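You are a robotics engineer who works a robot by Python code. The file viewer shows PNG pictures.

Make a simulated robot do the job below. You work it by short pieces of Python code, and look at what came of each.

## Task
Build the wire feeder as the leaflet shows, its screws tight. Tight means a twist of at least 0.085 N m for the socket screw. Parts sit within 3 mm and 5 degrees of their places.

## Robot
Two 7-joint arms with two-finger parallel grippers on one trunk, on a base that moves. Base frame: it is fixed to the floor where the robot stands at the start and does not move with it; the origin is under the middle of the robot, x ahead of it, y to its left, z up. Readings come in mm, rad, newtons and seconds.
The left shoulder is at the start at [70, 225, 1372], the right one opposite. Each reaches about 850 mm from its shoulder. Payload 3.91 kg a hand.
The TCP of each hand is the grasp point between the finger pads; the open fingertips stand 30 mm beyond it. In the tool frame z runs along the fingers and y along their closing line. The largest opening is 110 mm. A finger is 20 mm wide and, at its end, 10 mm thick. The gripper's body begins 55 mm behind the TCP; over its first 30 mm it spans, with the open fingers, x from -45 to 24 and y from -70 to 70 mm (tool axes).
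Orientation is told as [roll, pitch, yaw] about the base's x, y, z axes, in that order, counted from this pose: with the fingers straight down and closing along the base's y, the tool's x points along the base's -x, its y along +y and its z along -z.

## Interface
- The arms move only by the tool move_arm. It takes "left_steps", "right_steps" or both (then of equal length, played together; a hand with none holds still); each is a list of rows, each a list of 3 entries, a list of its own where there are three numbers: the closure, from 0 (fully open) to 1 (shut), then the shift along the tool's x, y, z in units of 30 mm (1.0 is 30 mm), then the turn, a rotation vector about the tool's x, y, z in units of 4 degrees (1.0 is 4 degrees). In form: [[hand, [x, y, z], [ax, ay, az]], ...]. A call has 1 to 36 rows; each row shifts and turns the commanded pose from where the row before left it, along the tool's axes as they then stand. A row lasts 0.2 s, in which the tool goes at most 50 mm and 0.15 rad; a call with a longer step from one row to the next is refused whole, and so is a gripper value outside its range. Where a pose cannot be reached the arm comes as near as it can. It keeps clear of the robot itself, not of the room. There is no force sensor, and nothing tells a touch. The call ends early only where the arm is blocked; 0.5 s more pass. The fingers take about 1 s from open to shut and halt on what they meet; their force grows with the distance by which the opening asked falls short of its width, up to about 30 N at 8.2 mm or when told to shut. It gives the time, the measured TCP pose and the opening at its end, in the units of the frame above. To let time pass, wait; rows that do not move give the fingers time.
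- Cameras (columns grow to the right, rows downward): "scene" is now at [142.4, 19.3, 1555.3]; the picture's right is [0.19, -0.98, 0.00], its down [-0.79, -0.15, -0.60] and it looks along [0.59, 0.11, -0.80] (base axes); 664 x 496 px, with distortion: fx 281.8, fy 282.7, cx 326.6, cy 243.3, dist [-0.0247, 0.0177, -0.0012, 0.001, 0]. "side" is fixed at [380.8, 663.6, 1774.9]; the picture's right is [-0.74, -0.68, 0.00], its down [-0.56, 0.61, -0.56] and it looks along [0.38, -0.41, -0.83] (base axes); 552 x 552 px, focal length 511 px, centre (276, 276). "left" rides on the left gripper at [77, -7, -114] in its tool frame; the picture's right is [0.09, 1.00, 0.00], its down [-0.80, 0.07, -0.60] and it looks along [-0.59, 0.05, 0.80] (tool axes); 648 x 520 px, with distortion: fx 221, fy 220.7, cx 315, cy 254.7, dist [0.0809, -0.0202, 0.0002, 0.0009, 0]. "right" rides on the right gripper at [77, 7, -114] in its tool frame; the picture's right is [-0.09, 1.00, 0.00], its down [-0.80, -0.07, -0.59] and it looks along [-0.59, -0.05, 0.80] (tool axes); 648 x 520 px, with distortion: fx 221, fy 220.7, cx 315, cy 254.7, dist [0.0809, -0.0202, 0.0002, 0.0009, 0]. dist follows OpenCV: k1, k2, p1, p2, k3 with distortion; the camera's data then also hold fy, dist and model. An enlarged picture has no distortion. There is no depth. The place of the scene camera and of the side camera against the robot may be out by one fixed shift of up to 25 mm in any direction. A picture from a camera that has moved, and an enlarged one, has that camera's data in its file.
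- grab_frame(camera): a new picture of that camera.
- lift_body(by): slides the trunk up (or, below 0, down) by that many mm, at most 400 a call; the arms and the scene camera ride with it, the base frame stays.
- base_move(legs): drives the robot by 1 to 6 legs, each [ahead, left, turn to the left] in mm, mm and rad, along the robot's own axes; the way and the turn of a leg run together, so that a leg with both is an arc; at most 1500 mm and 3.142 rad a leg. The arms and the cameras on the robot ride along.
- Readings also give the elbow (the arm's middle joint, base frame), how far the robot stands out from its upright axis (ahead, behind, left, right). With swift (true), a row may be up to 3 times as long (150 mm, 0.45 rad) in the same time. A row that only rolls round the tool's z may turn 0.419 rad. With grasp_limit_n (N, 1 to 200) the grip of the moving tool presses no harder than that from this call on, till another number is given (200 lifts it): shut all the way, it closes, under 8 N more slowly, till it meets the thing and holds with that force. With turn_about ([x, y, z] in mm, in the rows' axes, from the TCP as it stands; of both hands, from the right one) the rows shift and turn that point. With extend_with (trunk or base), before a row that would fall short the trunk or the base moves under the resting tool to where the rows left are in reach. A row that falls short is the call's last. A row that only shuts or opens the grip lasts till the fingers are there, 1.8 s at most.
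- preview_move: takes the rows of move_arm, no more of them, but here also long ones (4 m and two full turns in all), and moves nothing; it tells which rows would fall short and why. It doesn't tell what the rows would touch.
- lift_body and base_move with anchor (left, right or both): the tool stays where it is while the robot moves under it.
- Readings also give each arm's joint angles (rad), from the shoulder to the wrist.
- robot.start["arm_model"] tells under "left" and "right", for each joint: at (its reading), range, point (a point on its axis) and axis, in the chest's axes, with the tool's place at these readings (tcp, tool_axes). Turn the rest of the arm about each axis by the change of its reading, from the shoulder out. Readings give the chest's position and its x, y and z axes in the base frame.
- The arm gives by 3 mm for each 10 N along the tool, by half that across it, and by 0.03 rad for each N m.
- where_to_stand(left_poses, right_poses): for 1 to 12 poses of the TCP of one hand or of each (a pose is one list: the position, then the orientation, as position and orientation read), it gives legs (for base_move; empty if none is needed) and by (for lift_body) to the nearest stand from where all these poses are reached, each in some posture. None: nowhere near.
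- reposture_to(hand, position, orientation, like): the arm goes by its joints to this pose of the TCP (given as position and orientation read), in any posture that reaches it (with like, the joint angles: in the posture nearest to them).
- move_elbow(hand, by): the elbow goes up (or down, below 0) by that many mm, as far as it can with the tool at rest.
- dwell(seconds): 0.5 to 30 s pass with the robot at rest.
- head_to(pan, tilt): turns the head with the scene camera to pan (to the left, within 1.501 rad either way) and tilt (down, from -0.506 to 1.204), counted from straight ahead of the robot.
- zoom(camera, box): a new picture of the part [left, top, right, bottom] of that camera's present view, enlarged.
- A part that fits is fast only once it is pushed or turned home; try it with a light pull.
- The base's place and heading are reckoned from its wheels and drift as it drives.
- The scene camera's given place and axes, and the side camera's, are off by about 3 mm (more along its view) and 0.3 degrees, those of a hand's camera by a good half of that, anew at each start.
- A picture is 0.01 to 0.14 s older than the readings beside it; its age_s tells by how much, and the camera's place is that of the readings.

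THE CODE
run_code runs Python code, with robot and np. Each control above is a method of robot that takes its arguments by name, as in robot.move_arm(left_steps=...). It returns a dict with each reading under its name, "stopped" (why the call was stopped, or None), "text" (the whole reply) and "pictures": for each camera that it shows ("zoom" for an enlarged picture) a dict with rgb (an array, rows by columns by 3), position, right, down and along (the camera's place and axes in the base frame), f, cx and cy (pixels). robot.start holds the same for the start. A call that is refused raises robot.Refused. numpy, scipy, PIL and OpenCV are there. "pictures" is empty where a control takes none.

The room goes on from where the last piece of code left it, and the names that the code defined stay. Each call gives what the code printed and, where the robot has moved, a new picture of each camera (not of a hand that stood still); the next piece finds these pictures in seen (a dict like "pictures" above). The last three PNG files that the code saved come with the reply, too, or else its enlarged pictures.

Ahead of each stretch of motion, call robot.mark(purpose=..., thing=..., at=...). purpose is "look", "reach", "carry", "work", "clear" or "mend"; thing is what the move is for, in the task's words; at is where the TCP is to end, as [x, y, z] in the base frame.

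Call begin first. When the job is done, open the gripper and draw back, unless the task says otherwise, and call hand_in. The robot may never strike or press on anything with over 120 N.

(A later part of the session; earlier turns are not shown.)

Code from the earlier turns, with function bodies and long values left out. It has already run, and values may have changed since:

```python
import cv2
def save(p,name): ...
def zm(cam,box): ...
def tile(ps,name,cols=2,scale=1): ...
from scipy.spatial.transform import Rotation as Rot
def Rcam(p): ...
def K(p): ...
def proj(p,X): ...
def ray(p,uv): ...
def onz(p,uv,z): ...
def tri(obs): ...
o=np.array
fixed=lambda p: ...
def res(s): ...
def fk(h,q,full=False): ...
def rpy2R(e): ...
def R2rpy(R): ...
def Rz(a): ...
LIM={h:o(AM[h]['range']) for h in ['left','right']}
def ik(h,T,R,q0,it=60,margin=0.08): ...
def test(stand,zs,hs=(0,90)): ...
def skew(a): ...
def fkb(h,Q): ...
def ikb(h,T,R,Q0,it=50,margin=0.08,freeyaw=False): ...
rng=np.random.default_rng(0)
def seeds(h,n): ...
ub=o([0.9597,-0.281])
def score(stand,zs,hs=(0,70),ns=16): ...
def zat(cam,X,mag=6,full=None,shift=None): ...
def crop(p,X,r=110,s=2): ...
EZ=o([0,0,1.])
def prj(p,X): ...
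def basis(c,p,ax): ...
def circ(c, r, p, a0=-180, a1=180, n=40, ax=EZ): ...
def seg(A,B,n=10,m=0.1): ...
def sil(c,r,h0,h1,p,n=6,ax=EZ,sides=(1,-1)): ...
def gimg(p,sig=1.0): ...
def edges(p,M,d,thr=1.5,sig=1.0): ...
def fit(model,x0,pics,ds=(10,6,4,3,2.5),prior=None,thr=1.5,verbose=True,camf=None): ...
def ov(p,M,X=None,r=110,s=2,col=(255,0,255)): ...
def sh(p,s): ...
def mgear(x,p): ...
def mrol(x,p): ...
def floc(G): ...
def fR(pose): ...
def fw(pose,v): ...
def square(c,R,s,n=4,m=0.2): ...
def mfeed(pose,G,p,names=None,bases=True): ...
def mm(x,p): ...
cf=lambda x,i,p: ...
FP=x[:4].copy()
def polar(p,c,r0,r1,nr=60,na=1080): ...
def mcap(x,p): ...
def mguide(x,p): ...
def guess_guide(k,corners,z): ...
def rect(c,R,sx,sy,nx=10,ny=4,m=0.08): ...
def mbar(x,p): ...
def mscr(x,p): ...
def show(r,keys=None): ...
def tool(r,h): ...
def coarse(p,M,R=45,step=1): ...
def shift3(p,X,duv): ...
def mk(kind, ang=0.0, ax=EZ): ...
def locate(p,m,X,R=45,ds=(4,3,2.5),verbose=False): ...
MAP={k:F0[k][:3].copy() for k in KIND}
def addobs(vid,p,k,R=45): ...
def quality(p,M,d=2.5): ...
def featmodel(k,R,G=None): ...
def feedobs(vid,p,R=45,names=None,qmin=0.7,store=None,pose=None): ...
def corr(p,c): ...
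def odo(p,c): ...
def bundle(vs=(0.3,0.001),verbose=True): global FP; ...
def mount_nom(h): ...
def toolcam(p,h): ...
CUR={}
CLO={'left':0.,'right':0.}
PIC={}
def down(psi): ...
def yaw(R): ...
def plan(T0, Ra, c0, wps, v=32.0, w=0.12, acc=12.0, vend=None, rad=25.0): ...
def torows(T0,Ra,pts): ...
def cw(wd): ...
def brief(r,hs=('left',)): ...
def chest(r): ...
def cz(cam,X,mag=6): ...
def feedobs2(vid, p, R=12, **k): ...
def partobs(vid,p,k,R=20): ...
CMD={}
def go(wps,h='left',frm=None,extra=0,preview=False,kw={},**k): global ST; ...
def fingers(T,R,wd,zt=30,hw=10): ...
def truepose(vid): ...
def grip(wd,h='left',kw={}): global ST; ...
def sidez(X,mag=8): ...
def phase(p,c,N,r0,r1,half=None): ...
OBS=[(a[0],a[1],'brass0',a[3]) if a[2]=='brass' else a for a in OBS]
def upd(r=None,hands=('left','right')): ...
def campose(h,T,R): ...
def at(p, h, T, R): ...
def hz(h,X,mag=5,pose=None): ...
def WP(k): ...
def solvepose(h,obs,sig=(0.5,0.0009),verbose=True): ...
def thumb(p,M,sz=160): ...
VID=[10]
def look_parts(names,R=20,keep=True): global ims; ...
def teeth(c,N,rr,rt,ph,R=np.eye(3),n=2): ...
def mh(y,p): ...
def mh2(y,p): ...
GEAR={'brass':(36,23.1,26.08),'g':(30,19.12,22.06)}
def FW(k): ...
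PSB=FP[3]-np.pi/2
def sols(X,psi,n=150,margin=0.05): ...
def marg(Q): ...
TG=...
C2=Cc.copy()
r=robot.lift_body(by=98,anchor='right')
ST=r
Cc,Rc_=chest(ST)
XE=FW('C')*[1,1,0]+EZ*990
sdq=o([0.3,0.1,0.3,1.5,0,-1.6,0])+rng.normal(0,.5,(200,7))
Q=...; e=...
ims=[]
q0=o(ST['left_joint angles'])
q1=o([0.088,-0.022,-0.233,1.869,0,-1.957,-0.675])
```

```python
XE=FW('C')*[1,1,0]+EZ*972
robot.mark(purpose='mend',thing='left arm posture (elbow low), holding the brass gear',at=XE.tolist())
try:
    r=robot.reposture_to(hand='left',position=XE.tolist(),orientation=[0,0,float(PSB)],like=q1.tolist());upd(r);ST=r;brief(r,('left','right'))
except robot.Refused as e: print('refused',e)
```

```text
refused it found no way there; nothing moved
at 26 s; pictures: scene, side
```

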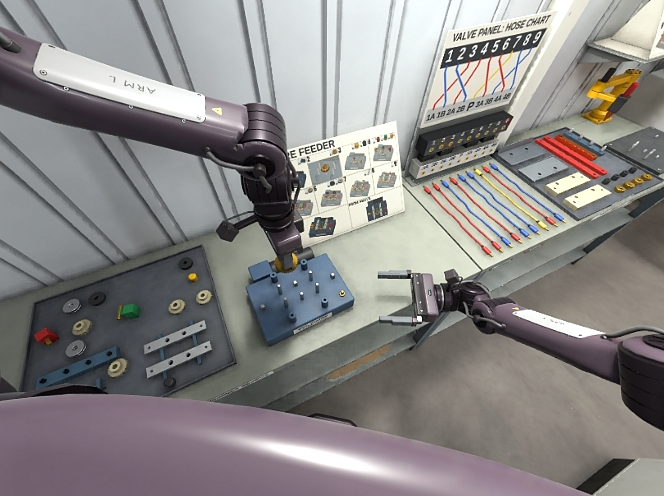

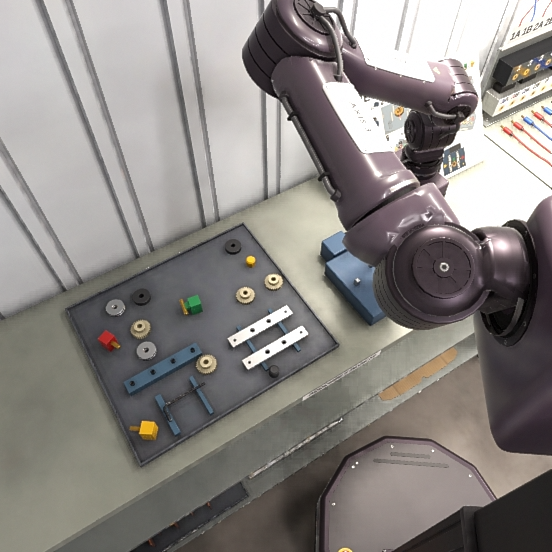

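```python
cands=[];A=CUR['left'][0];fs=np.linspace(0,1,15)[:,None]
for x in (760,800,840,880):
  for y in (200,280,360,440):
    for z in (960,1000):
      X=o([x,y,z],float);sdq=o([0.3,0.5,0.6,1.5,-.6,-1.4,0])+rng.normal(0,.6,(60,7))
      Q,e=ikb('left',Rc_.T@(X-Cc),Rc_.T@down(-1.2),np.clip(sdq,LIM['left'][:,0],LIM['left'][:,1]),margin=0.06,it=40);Q=Q[(e<1e-3)&(Q[:,1]<1.5)&(Q[:,5]<-0.9)]
      for q in Q:
        T,Rr,pts,_=fkb('left',q0+(q-q0)*fs);T=T@Rc_.T+Cc;d=(X-A)/np.linalg.norm(X-A);t=np.clip((T-A)@d,0,np.linalg.norm(X-A))
        cands.append((np.linalg.norm(T-A-t[:,None]*d,axis=1).max(),T[:,2].min(),(T[:,:2]@ub).max(),X,q))
cands.sort(key=lambda c:c[0]);seenX=set()
for c in cands:
    if tuple(c[3]) in seenX:continue
    seenX.add(tuple(c[3]));print(round(c[0]),round(c[1]),round(c[2]),c[3],c[4].round(2))
    if len(seenX)>14:break
```

```text
337 960 898 [760. 200. 960.] [-0.04 -0.03  0.44  1.98 -0.01 -1.94 -0.73]
356 960 920 [800. 200. 960.] [ 0.07  0.02  0.49  1.86 -0.04 -1.93 -0.76]
365 960 897 [760. 280. 960.] [-0.15 -0.03  0.58  2.07  0.17 -1.94 -1.04]
374 960 938 [840. 200. 960.] [ 0.19  0.06  0.56  1.72 -0.13 -1.91 -0.74]
382 960 915 [800. 280. 960.] [-0.01 -0.01  0.68  1.95  0.   -1.94 -0.99]
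393 960 952 [880. 200. 960.] [ 0.3   0.12  0.62  1.56 -0.27 -1.88 -0.67]
398 960 933 [840. 280. 960.] [ 0.1   0.06  0.73  1.81 -0.07 -1.92 -0.97]
412 960 901 [760. 360. 960.] [-0.18 -0.07  0.8   2.1   0.23 -1.94 -1.32]
413 960 944 [880. 280. 960.] [ 0.23  0.12  0.8   1.65 -0.27 -1.9  -0.85]
429 960 921 [800. 360. 960.] [-0.11  0.05  0.78  1.97  0.32 -1.95 -1.38]
445 960 933 [840. 360. 960.] [ 0.04  0.09  0.88  1.83  0.07 -1.93 -1.25]
456 960 942 [880. 360. 960.] [ 0.18  0.15  0.96  1.68 -0.2  -1.91 -1.09]
471 960 909 [760. 440. 960.] [-0.18 -0.05  1.01  2.06  0.35 -1.95 -1.63]
484 960 923 [800. 440. 960.] [-0.08  0.04  1.03  1.94  0.25 -1.94 -1.57]
496 960 938 [840. 440. 960.] [-0.01  0.15  1.01  1.79  0.25 -1.93 -1.56]
at 26 s; pictures: none, as the robot has not moved
```

```python
from scipy.optimize import minimize
def leg(qa,qb):
    T,Rr,pts,_=fkb('left',qa+(qb-qa)*fs);T=T@Rc_.T+Cc;A,X=T[0],T[-1];d=(X-A)/np.linalg.norm(X-A);t=np.clip((T-A)@d,0,np.linalg.norm(X-A))
    return np.linalg.norm(T-A-t[:,None]*d,axis=1).max(),min(A[2],X[2])-T[:,2].min(),(T[:,:2]@ub).max(),T[:,2].min(),np.arccos(np.clip(-Rr[:,2,2],-1,1)).max(),np.linalg.norm(np.diff(T,axis=0),axis=1).sum()
def cost(q):
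    a=leg(q0,q);b=leg(q,q1)
    return max(a[0],b[0])+0.2*(a[5]+b[5])+5*max(0,max(a[1],b[1])-30)+3*max(0,max(a[2],b[2])-780)+3*max(0,955-min(a[3],b[3]))+100*max(a[4],b[4])
best=None
for k in range(12):
    x0=(q0+q1)/2+rng.normal(0,.3,7)
    s=minimize(cost,np.clip(x0,LIM['left'][:,0]+.1,LIM['left'][:,1]-.1),method='Powell',bounds=[(a+.1,b-.1) for a,b in LIM['left']],options={'maxfev':1500})
    if best is None or s.fun<best.fun:best=s
qm=best.x;qm[6]=(q0[6]+q1[6])/2;print(best.fun,qm.round(2),o(leg(q0,qm)).round(2),o(leg(qm,q1)).round(2))
for a,b in((q0,qm),(qm,q1)):
  for f in np.linspace(0,1,5):
    T,R,pts,_=fk('left',a+(b-a)*f,True);print((Cc+Rc_@T).round(),(Rc_@R)[:,2].round(2),(Cc+Rc_@pts[3]).round())
```

```text
241.3273868345437 [-0.36  1.43 -0.1   2.22 -0.51 -0.73  0.63] [  47.22    0.    739.95 1013.4     0.73  274.1 ] [ 47.2   15.41 743.89 955.03   0.82 284.83]
[ 628.   24. 1036.] [-0. -0. -1.] [ 718.  264. 1433.]
[ 739.   64. 1049.] [ 0.18 -0.18 -0.97] [ 730.  358. 1444.]
[ 799.  111. 1049.] [ 0.32 -0.31 -0.89] [ 723.  446. 1422.]
[ 807.  138. 1032.] [ 0.42 -0.4  -0.81] [ 704.  510. 1368.]
[ 772.  125. 1013.] [ 0.47 -0.47 -0.75] [ 681.  539. 1292.]
[ 772.  125. 1013.] [ 0.47 -0.47 -0.75] [ 681.  539. 1292.]
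[ 807.  115. 1009.] [ 0.64 -0.36 -0.68] [ 641.  533. 1193.]
[794. 105. 982.] [ 0.62 -0.17 -0.77] [ 590.  485. 1109.]
[726.  68. 956.] [ 0.38 -0.04 -0.92] [ 531.  407. 1056.]
[613.   6. 970.] [ 0. -0. -1.] [ 468.  314. 1043.]
at 26 s; pictures: none, as the robot has not moved
```

```python
T,R=fk('left',qm);Tm=Cc+Rc_@T;Rm=Rc_@R
robot.mark(purpose='mend',thing='left arm posture (elbow low), holding the brass gear',at=XE.tolist())
try:
    r=robot.reposture_to(hand='left',position=Tm.tolist(),orientation=R2rpy(Rm).tolist(),like=qm.tolist());upd(r);ST=r;brief(r)
    if r['left_joint angles'][1]<1.75 and not r['stopped']:
        r=robot.reposture_to(hand='left',position=XE.tolist(),orientation=[0,0,float(PSB)],like=q1.tolist());upd(r);ST=r;brief(r,('left','right'))
except robot.Refused as e: print('refused',e)
```

```text
refused it found no way there; nothing moved
at 26 s; pictures: scene, side
```

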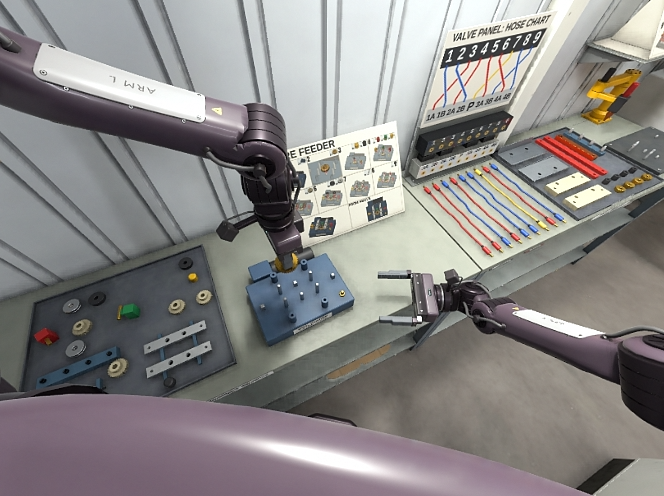

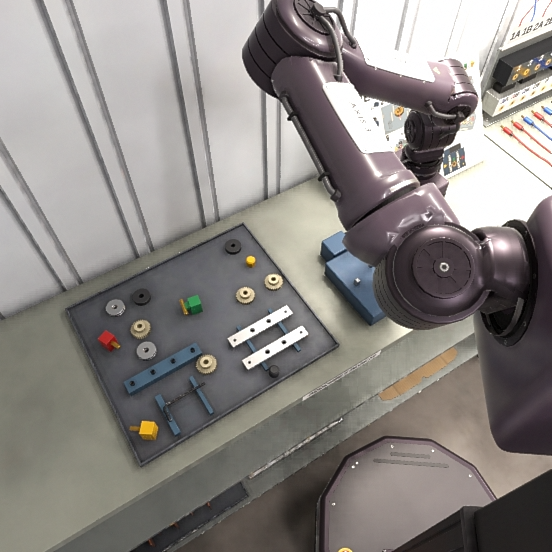

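```python
_go=go
def go(wps,h='left',frm=None,extra=0,preview=False,kw={},check=True,**k):
    global ST
    T0,Ra=frm if frm is not None else CUR[h]
    pts=plan(T0,Ra,CLO[h],wps,**k);pts+=[pts[-1]]*extra;rows=torows(T0,Ra,pts)
    assert len(rows)<=36,len(rows)
    if preview or check:
        t=robot.preview_move(**{h+'_steps':rows})['text']
        if preview:print(len(rows),t);return 'every row' in t
        if 'every row' not in t: raise RuntimeError(t)
    r=robot.move_arm(**{h+'_steps':rows},**kw);CLO[h]=pts[-1][2];CMD[h]=pts[-1][:2];upd(r);ST=r;brief(r,(h,))
    print('  rows',len(rows),'miss',(CUR[h][0]-pts[-1][0]).round(2),(Rot.from_matrix(CUR[h][1]@pts[-1][1].T).as_rotvec()*1000).round(1))
    if r['stopped'] or 'short' in r['text']:print(r['text'])
    return r
def brief(r,hs=('left',)):
    for h in hs:
        T,R=CUR[h];print(h,T.round(2),(R2rpy(R)).round(4),'w',r[h+'_width'],'q',r[h+'_joint angles'],'chest z',r['chest position'][2],'t',r['time_s'],r['stopped'] or '')
XM=o([740,190,1030.])
r=go([(XM,down(-1.6),None)])
q0=o(ST['left_joint angles'])
def cost(q):
    a=leg(q0,q);b=leg(q,q1)
    return max(a[0],b[0])+0.2*(a[5]+b[5])+5*max(0,max(a[1],b[1])-30)+3*max(0,max(a[2],b[2])-780)+3*max(0,955-min(a[3],b[3]))+400*max(a[4],b[4])
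print('direct',o(leg(q0,q1)).round(2))
best=None
for k in range(8):
    x0=(q0+q1)/2+rng.normal(0,.3,7)
    s=minimize(cost,np.clip(x0,LIM['left'][:,0]+.1,LIM['left'][:,1]-.1),method='Powell',bounds=[(a+.1,b-.1) for a,b in LIM['left']],options={'maxfev':1500})
    if best is None or s.fun<best.fun:best=s
qm=best.x;qm[6]=(q0[6]+q1[6])/2;print(best.fun,qm.round(2),o(leg(q0,qm)).round(2),o(leg(qm,q1)).round(2))
for a,b in((q0,qm),(qm,q1)):
  for f in np.linspace(0,1,5):
    T,R,pts,_=fk('left',a+(b-a)*f,True);print((Cc+Rc_@T).round(),(Rc_@R)[:,2].round(2),(Cc+Rc_@pts[3]).round())
```

```text
left [ 740.24  189.59 1032.55] [-0.003  0.002 -1.605] w 23.4 q [-0.754, 1.991, 0.428, 2.082, -1.103, 0.091, 1.635] chest z 1342.1 t 29.2 
  rows 9 miss [ 0.24 -0.41  2.55] [ 2.3  3.2 -4.5]
direct [141.14  35.58 787.1  934.86   0.75 479.82]
290.0431377682353 [-0.55  0.16  0.4   2.41 -1.35 -1.31  0.48] [ 44.2    3.26 654.61 960.36   0.42 154.01] [ 42.1    8.76 614.72 954.87   0.42 232.76]
[ 736.  189. 1032.] [-0.  0. -1.] [ 723.  445. 1423.]
[ 740.  214. 1002.] [ 0.1  -0.16 -0.98] [ 689.  535. 1326.]
[722. 226. 976.] [ 0.22 -0.24 -0.95] [ 614.  577. 1222.]
[689. 225. 962.] [ 0.31 -0.24 -0.92] [ 513.  563. 1132.]
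[647. 215. 964.] [ 0.35 -0.19 -0.92] [ 404.  499. 1079.]
[647. 215. 964.] [ 0.35 -0.19 -0.92] [ 404.  499. 1079.]
[669. 157. 958.] [ 0.35 -0.18 -0.92] [ 418.  455. 1058.]
[670. 103. 955.] [ 0.28 -0.13 -0.95] [ 434.  409. 1044.]
[650.  52. 958.] [ 0.16 -0.07 -0.99] [ 451.  361. 1040.]
[613.   6. 970.] [ 0. -0. -1.] [ 468.  314. 1043.]
at 29 s; pictures: scene, left, side
```

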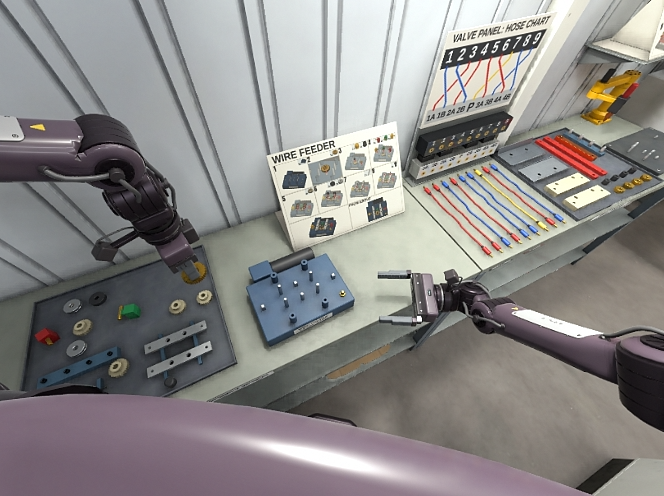

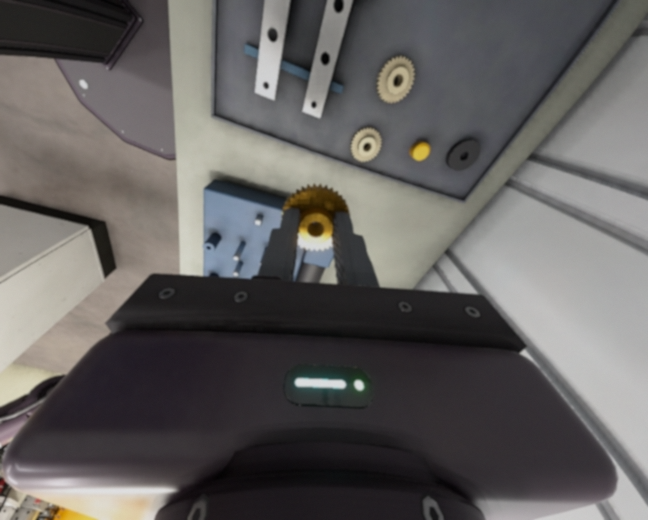

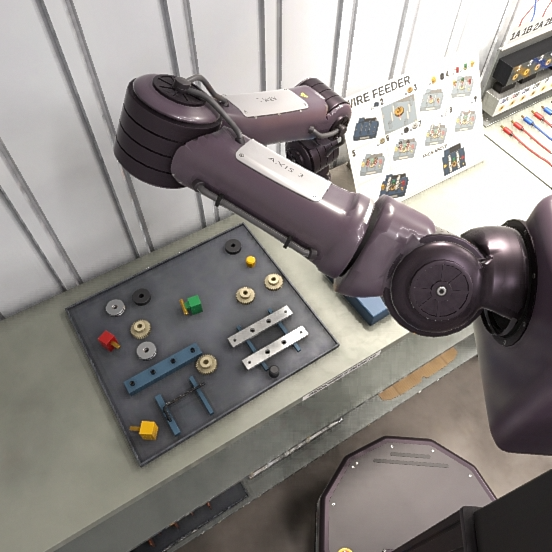

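```python
for f in np.linspace(0,1,9):
    T,R,pts,_=fk('left',q0+(q1-q0)*f,True);print((Cc+Rc_@T).round(),(Rc_@R)[:,2].round(2),(Cc+Rc_@pts[3]).round())
robot.mark(purpose='carry',thing='brass gear to the centre pin',at=XE.tolist())
try:
    r=robot.reposture_to(hand='left',position=XE.tolist(),orientation=[0,0,float(PSB)],like=q1.tolist());upd(r);ST=r;brief(r,('left','right'))
except robot.Refused as e: print('refused',e)
```

```text
[ 736.  189. 1032.] [-0.  0. -1.] [ 723.  445. 1423.]
[ 790.  171. 1026.] [ 0.17 -0.24 -0.95] [ 708.  502. 1375.]
[ 835.  164. 1021.] [ 0.37 -0.37 -0.86] [ 685.  538. 1314.]
[ 864.  166. 1009.] [ 0.53 -0.36 -0.76] [ 655.  552. 1246.]
[868. 166. 988.] [ 0.63 -0.27 -0.73] [ 622.  541. 1179.]
[844. 153. 960.] [ 0.62 -0.15 -0.77] [ 585.  506. 1119.]
[790. 119. 938.] [ 0.49 -0.05 -0.87] [ 547.  453. 1073.]
[711.  66. 937.] [ 0.28 -0.   -0.96] [ 508.  386. 1047.]
[613.   6. 970.] [ 0. -0. -1.] [ 468.  314. 1043.]
refused it found no way there; nothing moved
at 29 s; pictures: scene, side
```

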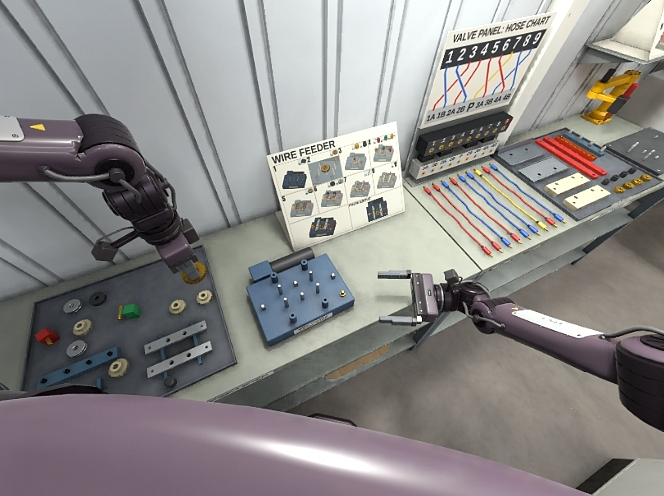

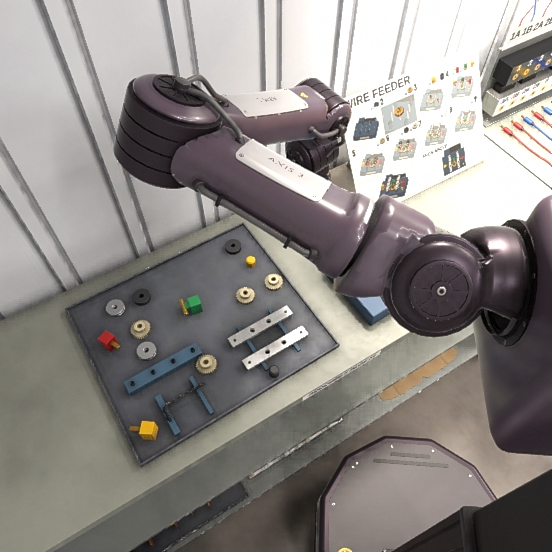

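```python
def tryrep(qt=None,pos=None,R=None,like=None):
    global ST
    if qt is not None:
        T,R=fk('left',qt);pos=Cc+Rc_@T;R=Rc_@R;like=qt
    try:
        r=robot.reposture_to(hand='left',position=list(map(float,pos)),orientation=R2rpy(R).tolist(),like=list(map(float,like)));upd(r);ST=r;brief(r);return True
    except robot.Refused as e: print('refused',pos.round(),e);return False
Cc,Rc_=chest(ST)
robot.mark(purpose='mend',thing='left arm posture (elbow low), holding the brass gear',at=[647,215,964])
ok=tryrep(qm)
```

```text
refused [648. 217. 966.] it found no way there; nothing moved
at 29 s; pictures: scene, side
```

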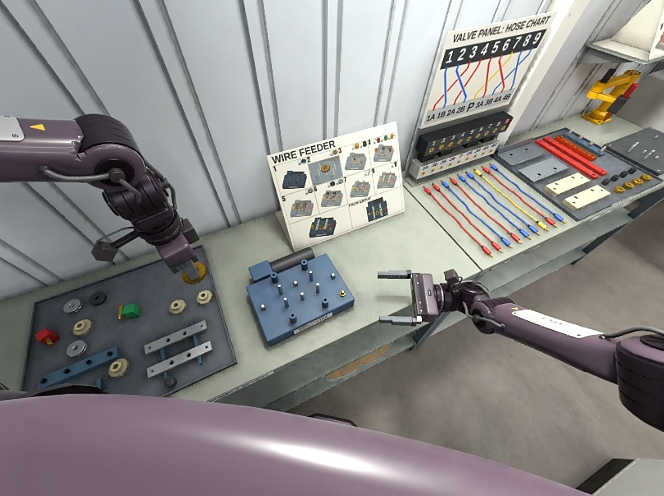

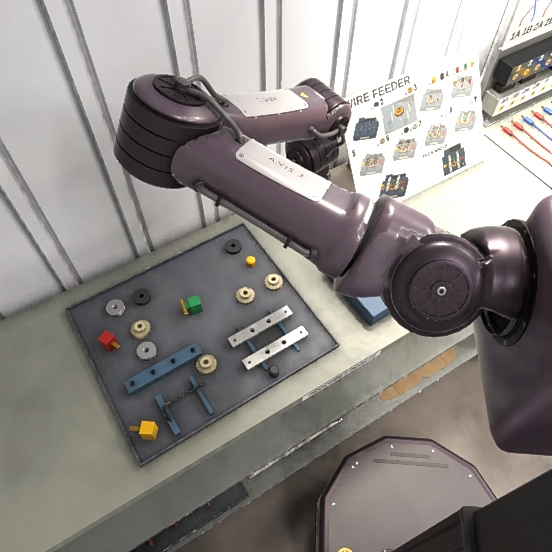

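```python
ok=tryrep(q0+(qm-q0)*0.35)
```

```text
left [736.44 222.08 993.02] [ 0.164 -0.195 -1.65 ] w 23.4 q [-0.656, 1.328, 0.414, 2.204, -1.225, -0.408, 1.239] chest z 1341.1 t 31.0
at 31 s; pictures: scene, left, side
```

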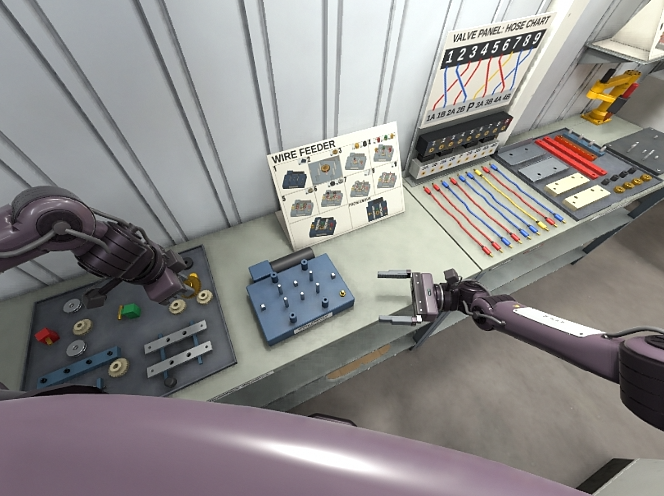

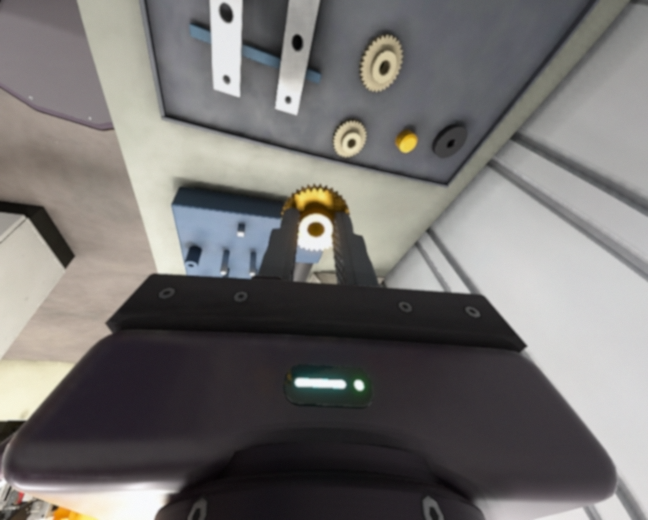

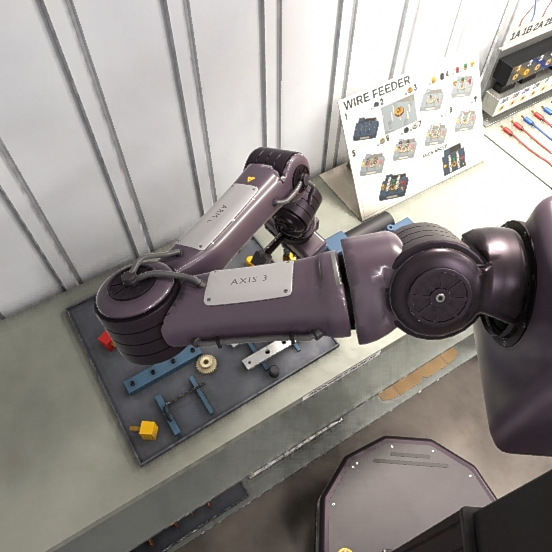

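```python
Cc,Rc_=chest(ST);q0=o(ST['left_joint angles'])
XE=FW('C')*[1,1,0]+EZ*960
sdq=o([0.3,0.1,0.3,1.5,0,-1.6,0])+rng.normal(0,.6,(200,7))
Q,e=ikb('left',Rc_.T@(XE-Cc),Rc_.T@down(PSB),np.clip(sdq,LIM['left'][:,0],LIM['left'][:,1]),margin=0.04,it=60);Q=Q[(e<1e-3)&(Q[:,1]<1.57)&(Q[:,5]<-0.8)]
L=o([leg(q0,q) for q in Q]);i=L[:,4].argmin();q1=Q[i];print(q1,L[i].round(2))
def cost(q):
    a=leg(q0,q);b=leg(q,q1)
    return 0.3*max(a[0],b[0])+0.1*(a[5]+b[5])+5*max(0,max(a[1],b[1])-30)+3*max(0,max(a[2],b[2])-780)+3*max(0,945-min(a[3],b[3]))+1500*max(a[4],b[4],0.26)
best=None
for k in range(10):
    x0=(q0+q1)/2+rng.normal(0,.3,7)
    s=minimize(cost,np.clip(x0,LIM['left'][:,0]+.06,LIM['left'][:,1]-.06),method='Powell',bounds=[(a+.06,b-.06) for a,b in LIM['left']],options={'maxfev':2000})
    if best is None or s.fun<best.fun:best=s
qm=best.x;qm[6]=(q0[6]+q1[6])/2;print(best.fun,qm.round(2),o(leg(q0,qm)).round(2),o(leg(qm,q1)).round(2))
for a,b in((q0,qm),(qm,q1)):
  for f in np.linspace(0,1,5):
    T,R,pts,_=fk('left',a+(b-a)*f,True);print((Cc+Rc_@T).round(),(Rc_@R)[:,2].round(2),(Cc+Rc_@pts[3]).round())
```

```text
[ 0.09  -0.239  0.029  1.804 -0.663 -1.967 -0.291] [ 89.51  40.4  710.25 919.6    0.53 365.49]
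567.3044126524555 [-0.48  0.17  0.05  2.28 -1.41 -1.45  0.47] [ 53.32   9.96 641.41 911.38   0.27 233.66] [ 31.42   0.04 587.52 921.3    0.27 187.68]
[734. 223. 995.] [ 0.15 -0.21 -0.97] [ 661.  562. 1280.]
[707. 240. 955.] [ 0.19 -0.19 -0.96] [ 609.  577. 1210.]
[663. 235. 924.] [ 0.2  -0.16 -0.97] [ 547.  567. 1148.]
[611. 209. 911.] [ 0.2  -0.16 -0.97] [ 481.  535. 1099.]
[560. 167. 921.] [ 0.19 -0.17 -0.97] [ 414.  483. 1070.]
[560. 167. 921.] [ 0.19 -0.17 -0.97] [ 414.  483. 1070.]
[595. 125. 923.] [ 0.22 -0.14 -0.96] [ 414.  434. 1052.]
[616.  86. 929.] [ 0.2  -0.09 -0.98] [ 416.  383. 1043.]
[623.  47. 940.] [ 0.12 -0.04 -0.99] [ 419.  331. 1044.]
[613.   6. 960.] [-0. -0. -1.] [ 422.  279. 1053.]
at 31 s; pictures: none, as the robot has not moved
```

```python
def via(tl,zmin):
    def cost(q):
        a=leg(q0,q);b=leg(q,q1)
        return 0.3*max(a[0],b[0])+0.2*(a[5]+b[5])+5*max(0,max(a[1],b[1])-30)+3*max(0,max(a[2],b[2])-780)+10*max(0,zmin-min(a[3],b[3]))+3000*max(a[4],b[4],tl)
    best=None
    for k in range(8):
        x0=qm+rng.normal(0,.15,7)
        s=minimize(cost,np.clip(x0,LIM['left'][:,0]+.06,LIM['left'][:,1]-.06),method='Powell',bounds=[(a+.06,b-.06) for a,b in LIM['left']],options={'maxfev':2000})
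        if best is None or s.fun<best.fun:best=s
    q=best.x;q[6]=(q0[6]+q1[6])/2;print(q.round(2),o(leg(q0,q)).round(2),o(leg(q,q1)).round(2),(Cc+Rc_@fk('left',q)[0]).round());return q
qv=via(0.30,940)
robot.mark(purpose='mend',thing='left arm posture (elbow low), holding the brass gear',at=(Cc+Rc_@fk('left',qv)[0]).tolist())
if leg(q0,qv)[3]>925: ok=tryrep(qv)
```

```text
[-0.67  0.21  0.09  2.45 -1.29 -1.54  0.47] [ 42.65  16.75 641.41 929.85   0.3  209.66] [ 39.79  16.46 586.86 930.14   0.3  240.75] [556. 221. 947.]
refused [556. 221. 947.] it found no way there; nothing moved
at 31 s; pictures: scene, side
```

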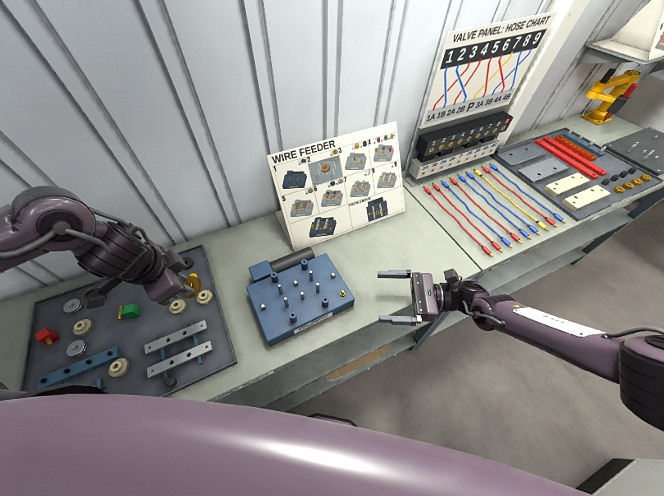

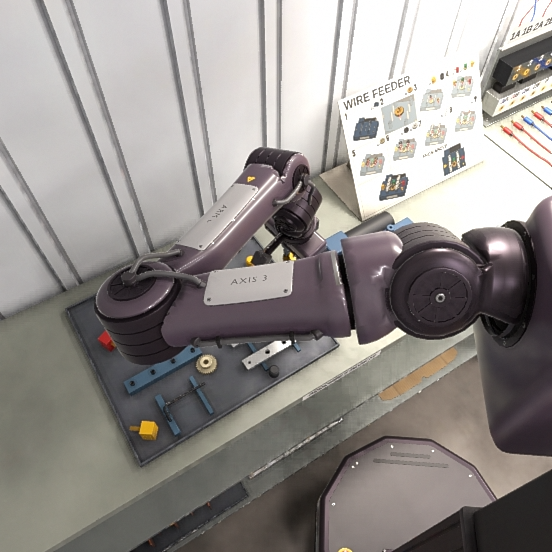

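```python
def selfmotion(q,n=90,step=0.04):
    T,R=fk('left',q);out=[q.copy()];prev=None
    for i in range(n):
        t,r,pts,axs=fk('left',q,True);J=np.vstack([np.cross(axs,t-pts).T/300,axs.T]);nv=np.linalg.svd(J)[2][-1]
        if prev is None:
            if fk('left',q+nv*.01,True)[2][3][2]>pts[3][2]:nv=-nv
        elif nv@prev<0:nv=-nv
        prev=nv;q=q+nv*step
        for _ in range(3):
            t,r,pts,axs=fk('left',q,True);J=np.vstack([np.cross(axs,t-pts).T/300,axs.T]);q=q+np.linalg.pinv(J)@np.r_[(T-t)/300,Rot.from_matrix(R@r.T).as_rotvec()]
        out.append(q.copy())
    return o(out)
for q in selfmotion(q0)[::5]:print(q.round(2),(Cc+Rc_@fk('left',q,True)[2][3]).round())
```

```text
[-0.66  1.33  0.41  2.2  -1.23 -0.41  1.24] [ 661.  562. 1280.]
[-0.53  1.23  0.35  2.19 -1.32 -0.45  1.21] [ 651.  562. 1252.]
[-0.43  1.12  0.33  2.18 -1.43 -0.51  1.18] [ 638.  558. 1220.]
[-0.35  1.    0.33  2.17 -1.55 -0.57  1.15] [ 624.  548. 1188.]
[-0.28  0.88  0.35  2.15 -1.67 -0.63  1.13] [ 609.  533. 1157.]
[-0.22  0.76  0.38  2.13 -1.8  -0.7   1.13] [ 595.  514. 1130.]
[-0.15  0.65  0.41  2.11 -1.93 -0.77  1.13] [ 582.  491. 1107.]
[-0.09  0.54  0.45  2.09 -2.07 -0.83  1.15] [ 571.  465. 1088.]
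[-0.03  0.45  0.49  2.07 -2.21 -0.89  1.18] [ 562.  437. 1074.]
[ 0.04  0.36  0.52  2.05 -2.35 -0.95  1.24] [ 555.  410. 1065.]
[ 0.1   0.28  0.55  2.04 -2.5  -0.99  1.31] [ 549.  383. 1060.]
[ 0.16  0.22  0.58  2.02 -2.65 -1.03  1.4 ] [ 545.  359. 1057.]
[ 0.21  0.16  0.6   2.01 -2.8  -1.05  1.5 ] [ 542.  336. 1057.]
[ 0.26  0.1   0.62  2.   -2.95 -1.07  1.61] [ 538.  315. 1058.]
[ 0.3   0.05  0.64  1.99 -3.1  -1.08  1.72] [ 533.  295. 1061.]
[ 0.34 -0.01  0.67  1.99 -3.24 -1.07  1.83] [ 528.  276. 1064.]
[ 0.38 -0.06  0.69  2.   -3.39 -1.06  1.94] [ 522.  257. 1069.]
[ 0.43 -0.13  0.72  2.01 -3.54 -1.04  2.05] [ 514.  237. 1075.]
[ 0.47 -0.19  0.77  2.02 -3.69 -1.02  2.14] [ 506.  217. 1083.]
at 31 s; pictures: none, as the robot has not moved
```

```python
cands=[]
for X in [(700,200,915),(720,180,925),(680,170,925),(740,200,905),(760,190,915)]:
    X=o(X,float);sdq=o([0.3,0.1,0.3,1.5,0,-1.6,0])+rng.normal(0,.6,(150,7))
    Q,e=ikb('left',Rc_.T@(X-Cc),Rc_.T@down(-1.7),np.clip(sdq,LIM['left'][:,0],LIM['left'][:,1]),margin=0.14,it=60);Q=Q[(e<1e-3)&(Q[:,1]<1.57)&(Q[:,5]<-0.8)]
    if len(Q)==0:print(X,'none');continue
    i=marg(Q).argmax();print(X,Q[i].round(2),marg(Q)[i].round(2),o(leg(q0,Q[i])).round(2));cands.append((X,Q[i]))
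X,qt=cands[0]
for f in np.linspace(0,1,7):
    T,R,pts,_=fk('left',q0+(qt-q0)*f,True);print((Cc+Rc_@T).round(),(Rc_@R)[:,2].round(2),(Cc+Rc_@pts[3]).round())
```

```text
[700. 200. 915.] [-0.24 -0.08  0.32  2.05 -0.   -1.79 -1.14] 0.22 [106.33   0.   746.8  915.01   0.73 311.52]
[720. 180. 925.] [-0.15 -0.05  0.31  1.99  0.   -1.83 -1.12] 0.18 [123.58   0.   763.1  925.01   0.75 325.39]
[680. 170. 925.] [-0.24 -0.05  0.21  2.07 -0.   -1.82 -1.01] 0.19 [ 91.57   0.   732.86 925.01   0.7  279.23]
[740. 200. 905.] [-0.13 -0.06  0.39  1.92  0.   -1.77 -1.2 ] 0.23 [141.01   0.   777.76 905.01   0.77 363.35]
[760. 190. 915.] [-0.06 -0.03  0.4   1.87 -0.   -1.81 -1.2 ] 0.2 [155.66   0.   791.84 915.01   0.79 378.15]
[734. 223. 995.] [ 0.15 -0.21 -0.97] [ 661.  562. 1280.]
[ 779.  191. 1003.] [ 0.36 -0.36 -0.86] [ 622.  573. 1222.]
[ 819.  188. 1010.] [ 0.54 -0.34 -0.77] [ 579.  566. 1167.]
[ 838.  206. 1002.] [ 0.63 -0.21 -0.75] [ 534.  541. 1118.]
[826. 226. 975.] [ 0.56 -0.05 -0.82] [ 488.  501. 1079.]
[778. 228. 940.] [ 0.34  0.04 -0.94] [ 442.  449. 1054.]
[700. 200. 915.] [-0. -0. -1.] [ 399.  390. 1046.]
at 31 s; pictures: none, as the robot has not moved
```

```python
X,qt=cands[2]
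robot.mark(purpose='mend',thing='left arm posture (elbow low), holding the brass gear',at=X.tolist())
ok=tryrep(pos=X,R=down(-1.7),like=qt)
```

```text
refused [680. 170. 925.] it found no way there; nothing moved
at 31 s; pictures: scene, side
```

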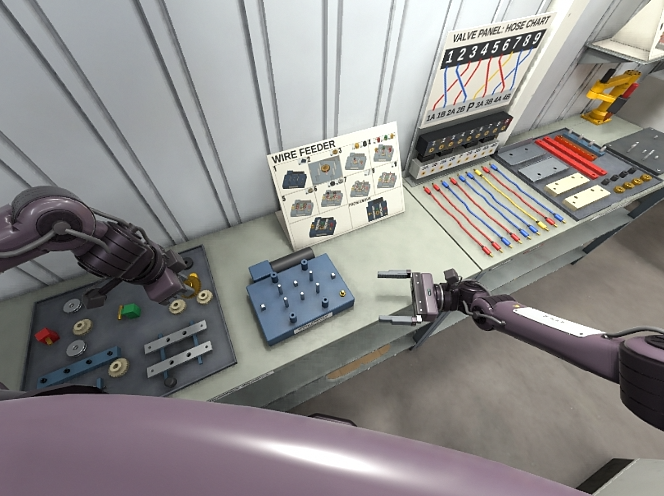

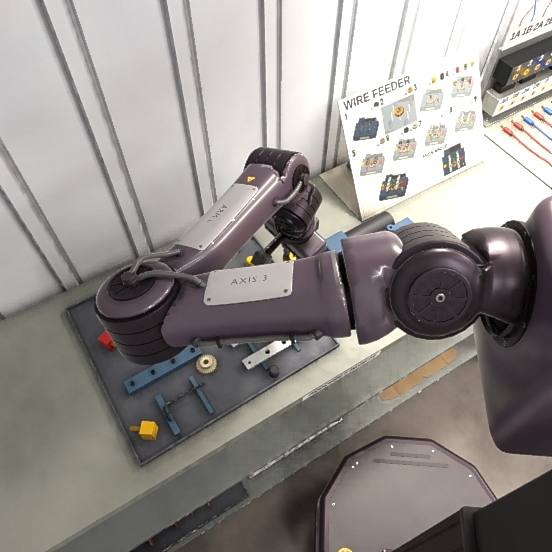

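```python
print('     ',' '.join('%7s'%k for k in TG));BEST={}
for zc in [1300,1340,1370,1400,1430]:
    C2=Cc.copy();C2[2]=zc;row=[]
    for k,(X,) in TG.items():
        sdq=o([0.4,0.7,-0.3,1.5,-1.0,-.6,0.5])+rng.normal(0,.5,(80,7))
        Q,e=ikb('left',Rc_.T@(X-C2),Rc_.T@down(-1.5),np.clip(sdq,LIM['left'][:,0],LIM['left'][:,1]),margin=0.02,it=50,freeyaw=True);Q=Q[(e<1e-3)&(Q[:,1]<1.4)&(Q[:,5]>-1.45)&(Q[:,4]<0)&(np.abs(Q[:,2])<2.3)]
        row.append(marg(Q).max() if len(Q) else -1)
        if len(Q):BEST[zc,k]=Q[marg(Q).argmax()]
    print(zc,' ',' '.join('%7.2f'%m for m in row))
for k in TG:
    if (1400,k) in BEST:print(k,BEST[1400,k].round(2))
```

```text
C     Chi     nip   niphi    gYhi     pFL   pFLhi     pRR      sA      kB      kA  guideR  guideY      g3    capK    barB    scr1    g3hi  capKhi  barBhi guideYhi
1300      0.33    0.31    0.42    0.35    0.24    0.34    0.34    0.41    0.25    0.60    0.48    0.53    0.13    0.23    0.23    0.39    0.25    0.09    0.10    0.21   -1.00
1340      0.29    0.26    0.26    0.39    0.37    0.44    0.40    0.42   -1.00    0.64    0.25    0.64    0.22    0.34    0.32    0.62    0.35    0.19    0.19    0.33    0.09
1370      0.34    0.43    0.45    0.37    0.37    0.39    0.27    0.45   -1.00    0.44   -1.00    0.28    0.29    0.41    0.56    0.72    0.57    0.26    0.26    0.46    0.14
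1400      0.48    0.44    0.44    0.40    0.38    0.39    0.40    0.46   -1.00    0.07   -1.00    0.09    0.49    0.72    0.71    0.82    0.98    0.34    0.33    0.63    0.22
1430      0.55    0.45    0.46    0.43    0.39    0.37    0.28    0.52   -1.00   -1.00   -1.00   -1.00    0.60    1.07    0.83    0.92    0.84    0.41    0.50    0.72    0.29
C [ 0.16  0.07 -0.19  1.35 -0.93 -1.44  0.5 ]
Chi [ 1.49  0.47 -2.12  1.58 -0.98 -0.08  2.08]
nip [ 1.16  0.08 -1.93  0.97 -1.02 -0.13  1.89]
niphi [ 1.39  0.15 -2.02  1.25 -1.07 -0.03  2.1 ]
gYhi [ 1.28  0.87 -1.87  1.77 -1.08 -0.28  1.82]
pFL [ 1.38  0.52 -2.18  1.69 -0.88 -0.24  2.1 ]
pFLhi [ 1.38  0.62 -2.01  1.8  -1.06 -0.27  2.11]
pRR [ 0.51  0.08 -0.19  0.98 -1.01 -1.38  0.52]
kB [ 0.77  0.48  0.23  0.11 -0.28 -0.96 -0.88]
guideR [ 0.51  0.96 -1.99  0.13 -0.25  0.9   1.01]
guideY [-0.06  0.09  1.62  1.33 -0.37 -1.42 -1.86]
g3 [-0.43  1.39 -0.59  1.47 -0.54 -0.07  0.84]
capK [-0.39  1.31 -0.66  1.8  -0.55 -0.43  0.99]
barB [ 0.09  1.28 -1.04  1.7  -0.64 -0.39  1.07]
scr1 [-0.15  1.4  -1.04  1.01 -0.4   0.35  0.73]
g3hi [-0.81  0.87  0.5   1.58 -1.13 -0.46  0.42]
capKhi [-0.83  0.67  0.37  1.94 -1.14 -0.76  0.62]
barBhi [-0.44  1.34 -0.37  1.89 -0.82 -0.43  1.1 ]
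guideYhi [-0.93  0.59  0.96  1.37 -1.25 -0.46 -0.14]
at 31 s; pictures: none, as the robot has not moved
```

```python
H=FW('C')+EZ*(42.6+5)
w=[(o([H[0],H[1],945]),down(PSB),None),(H,None,None)]
go(w,rad=30,vend=5,preview=True)
w2=w+[(FW('C')+EZ*12,None,None),(FW('C')+EZ*85,None,None),(FW('nip')+EZ*95,None,None),(FW('nip')+EZ*20,None,None)]
go(w2,rad=10,v=45,preview=True)
```

```text
13 every row is in reach
16 every row is in reach
at 31 s; pictures: scene, side
```

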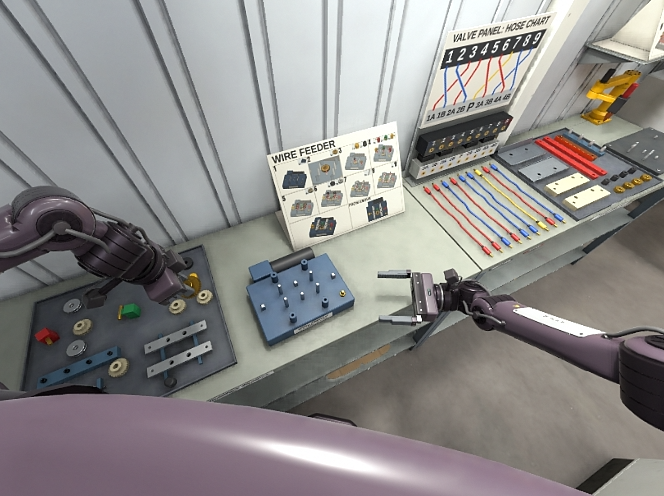

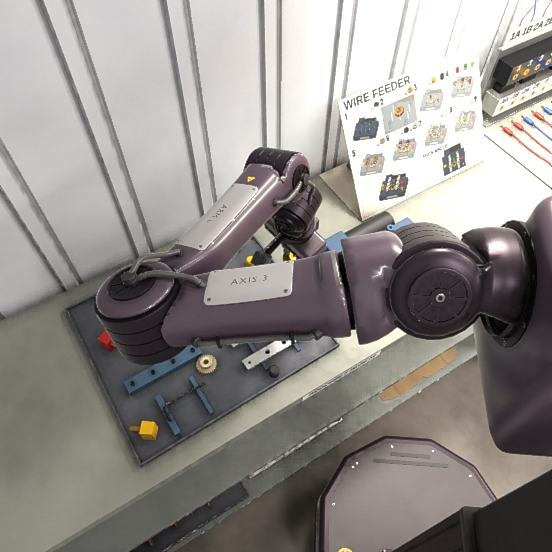

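```python
robot.mark(purpose='carry',thing='brass gear to the centre pin',at=(H-EZ*36).tolist())
r=go(w,rad=30,vend=5)
tile([hz('left',FW('C'),2.2),hz('right',FW('C'),6)],'b.png',2,1.2)
```

```text
left [612.64   6.78 904.9 ] [ 0.001 -0.001 -1.806] w 23.4 q [1.285, 0.583, -1.751, 1.62, -1.239, -0.258, 1.676] chest z 1340.4 t 35.2 
  rows 13 miss [-0.64  0.79  0.27] [-1.3 -0.8 -2.5]
at 35 s; pictures: scene, left, side, b.png
```

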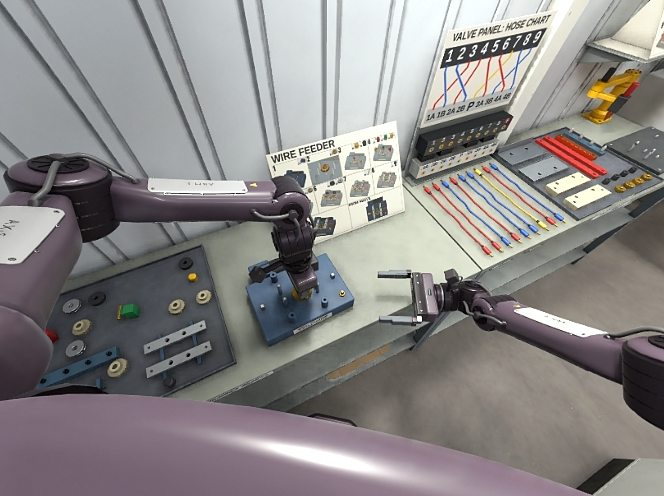

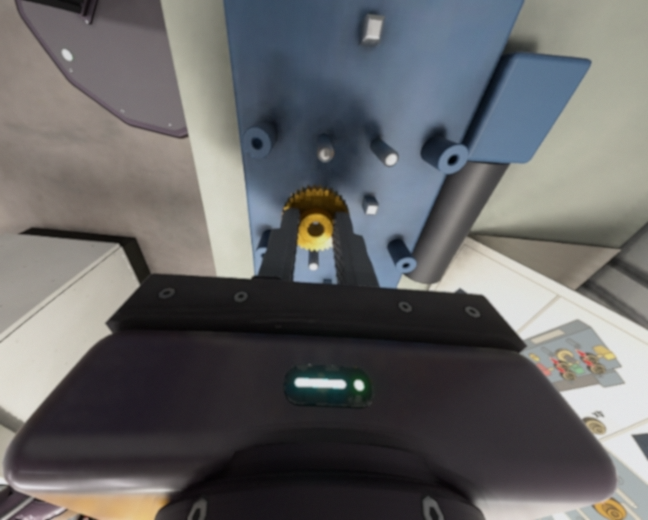

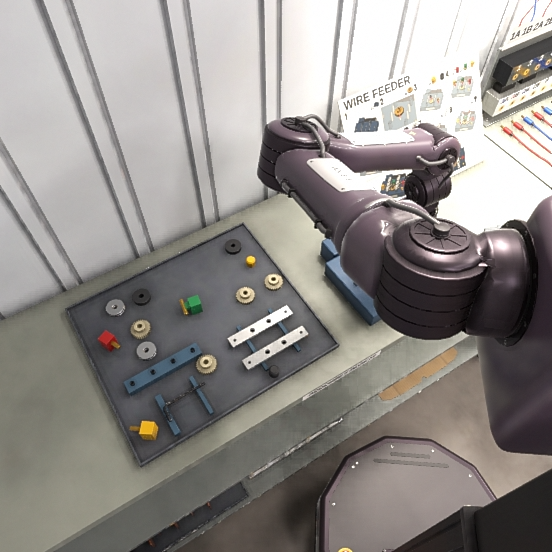

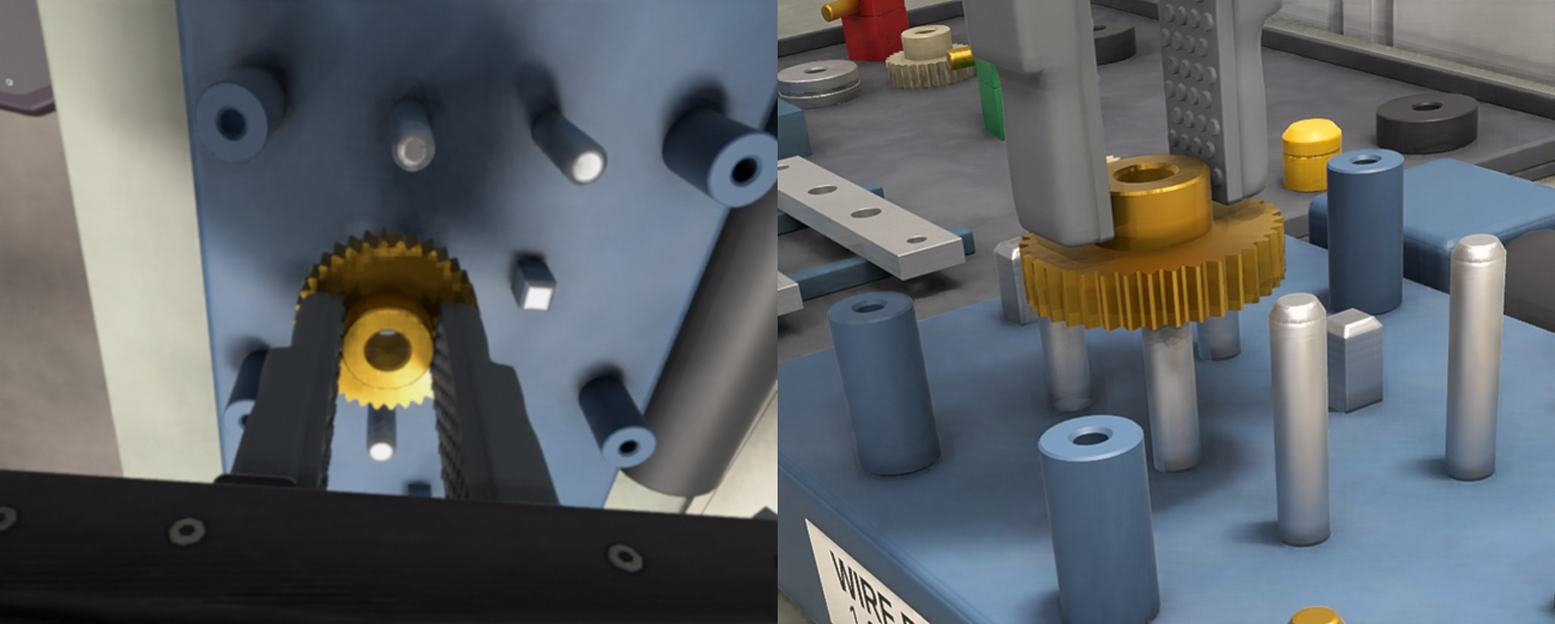

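```python
OBS=[a for a in OBS if not(a[0]=='R12' and a[2]=='FFL')]
def q2(p,M,tol=None):
    D=np.linalg.norm(M[:,:3].mean(0)-p['position']);tol=max(1.,0.15*p['f']/D)
    e,nn,ok=edges(p,M,2.5+tol);r=((prj(p,M[:,:3])-e)*nn).sum(1);return (ok&(np.abs(r)<tol)).mean()
def loc_feed(h,names,extra=(),keep=True,qmin=0.6,R=None,mag=None):
    # names: feeder features; extra: (model, X) of known things
    global ims
    VID[0]+=1;items=[(featmodel(k,fR(FP)),FW(k),'F'+k) for k in names]+[(m,X,None) for m,X in extra];found=[]
    for m,X,nm in items:
        D=np.linalg.norm(X-PIC[h]['position']);p=hz(h,X,mag or float(np.clip(D/45,2.5,6)));px=p['f']/D
        H_,W_=p['rgb'].shape[:2];uv=prj(p,m(X,p)[:,:3])
        if uv.min()<4 or uv[:,0].max()>W_-4 or uv[:,1].max()>H_-4:continue
        X2=locate(p,m,X,int((R or 2.5)*px),ds=(3,2.5,2));q=q2(p,m(X2,p))
        if q>qmin:found.append((p,X,prj(p,X2)[0],nm));ims.append(thumb(p,m(X2,p),120))
    T,Rr=solvepose(h,[f[:3] for f in found]);print('  used',[f[3] for f in found])
    if keep:
        for p,X,uv,nm in found:
            q=at(p,h,T,Rr);e=X-q['position']
            if nm and np.linalg.norm(e-ray(q,uv)[0]*np.linalg.norm(e))<0.6:
                raw=dict(p);raw.update(campose(h,*CUR[h]));raw.pop('_R');OBS.append((h[0].upper()+str(VID[0]),raw,nm,uv))
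    return T,Rr
ims=[]
PL=loc_feed('left',['FL','RL','FR','pFL','pRL','pRR','gY','gG'])
PR=loc_feed('right',['FR','RR','pFL','pFR','pRL','pRR','gR','gG','nip'])
tile(ims,'a.png',9)
def axof(t): return Rot.from_rotvec([t[0],t[1],0]).as_matrix()
def fingermask(p,T,R,wd,grow=0.7):
    m=np.ones(p['rgb'].shape[:2],np.uint8)
    for s in(1,-1):
        for z0,z1,th,hw in[(4,30,10.6,10),(-55,6,17,12.5)]:
            P=o([T+R@o([x*(hw+grow),s*(wd/2+y),z]) for x in(1,-1) for y in(-grow,th+grow) for z in(z0,z1+grow)])
            cv2.fillConvexPoly(m,cv2.convexHull(np.round(prj(p,P)).astype(np.int32)),0)
    p['mask']=m>0;return p
def mgear2(x,p,kind):
    N,rr,rt=GEAR[kind];Rt=axof(x[3:5]);ax=Rt[:,2];c=x[:3]
    return np.vstack([teeth(c-ax*10,N,rr,rt,x[5],Rt),circ(c,11.5,p,n=48,ax=ax),circ(c,6.2,p,n=32,ax=ax)])
T,R=PL;c0=T+R@o([0,0,22.4])
pl=fingermask(hz('left',c0,5.5,PL),T,R,23.4);pr=fingermask(hz('right',c0,8,PR),T,R,23.4)
ph=phase(pl,c0-EZ*10,36,24.2,25,PSB)[0]
x=fit(lambda x,p:mgear2(x,p,'brass'),np.r_[c0,0,0,ph],[pl,pr],ds=(6,4,3,2),prior=[2,2,1,.02,.02,.1])
tile([ov(p,mgear2(x,p,'brass'),r=220,s=1.6) for p in(pl,pr)],'b.png')
print('in hand',R.T@(x[:3]-T),'tilt',x[3:5],'to pin',x[:3]-FW('C'))
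```

```text
pose left [-0.7  -0.29 -0.37  0.08  0.35 -0.23] res [1.1 0.3 1.4]
  used ['FFL', 'FFR', 'FgG']
  pose right [ 0.19 -0.95 -0.05 -0.12 -0.22 -0.44] res [0.8 0.2 0.7 0.8 1.2 0.8 0.5]
  used ['FFR', 'FRR', 'FpFL', 'FpFR', 'FgR', 'FgG', 'Fnip']
  fit [611.44   5.68 882.1   -0.     0.     0.07] inl 232/448 med 0.28
in hand [-0.891 -0.318 22.429] tilt [-0.002  0.001] to pin [-1.848 -0.317 25.072]
at 35 s; pictures: a.png, b.png
```

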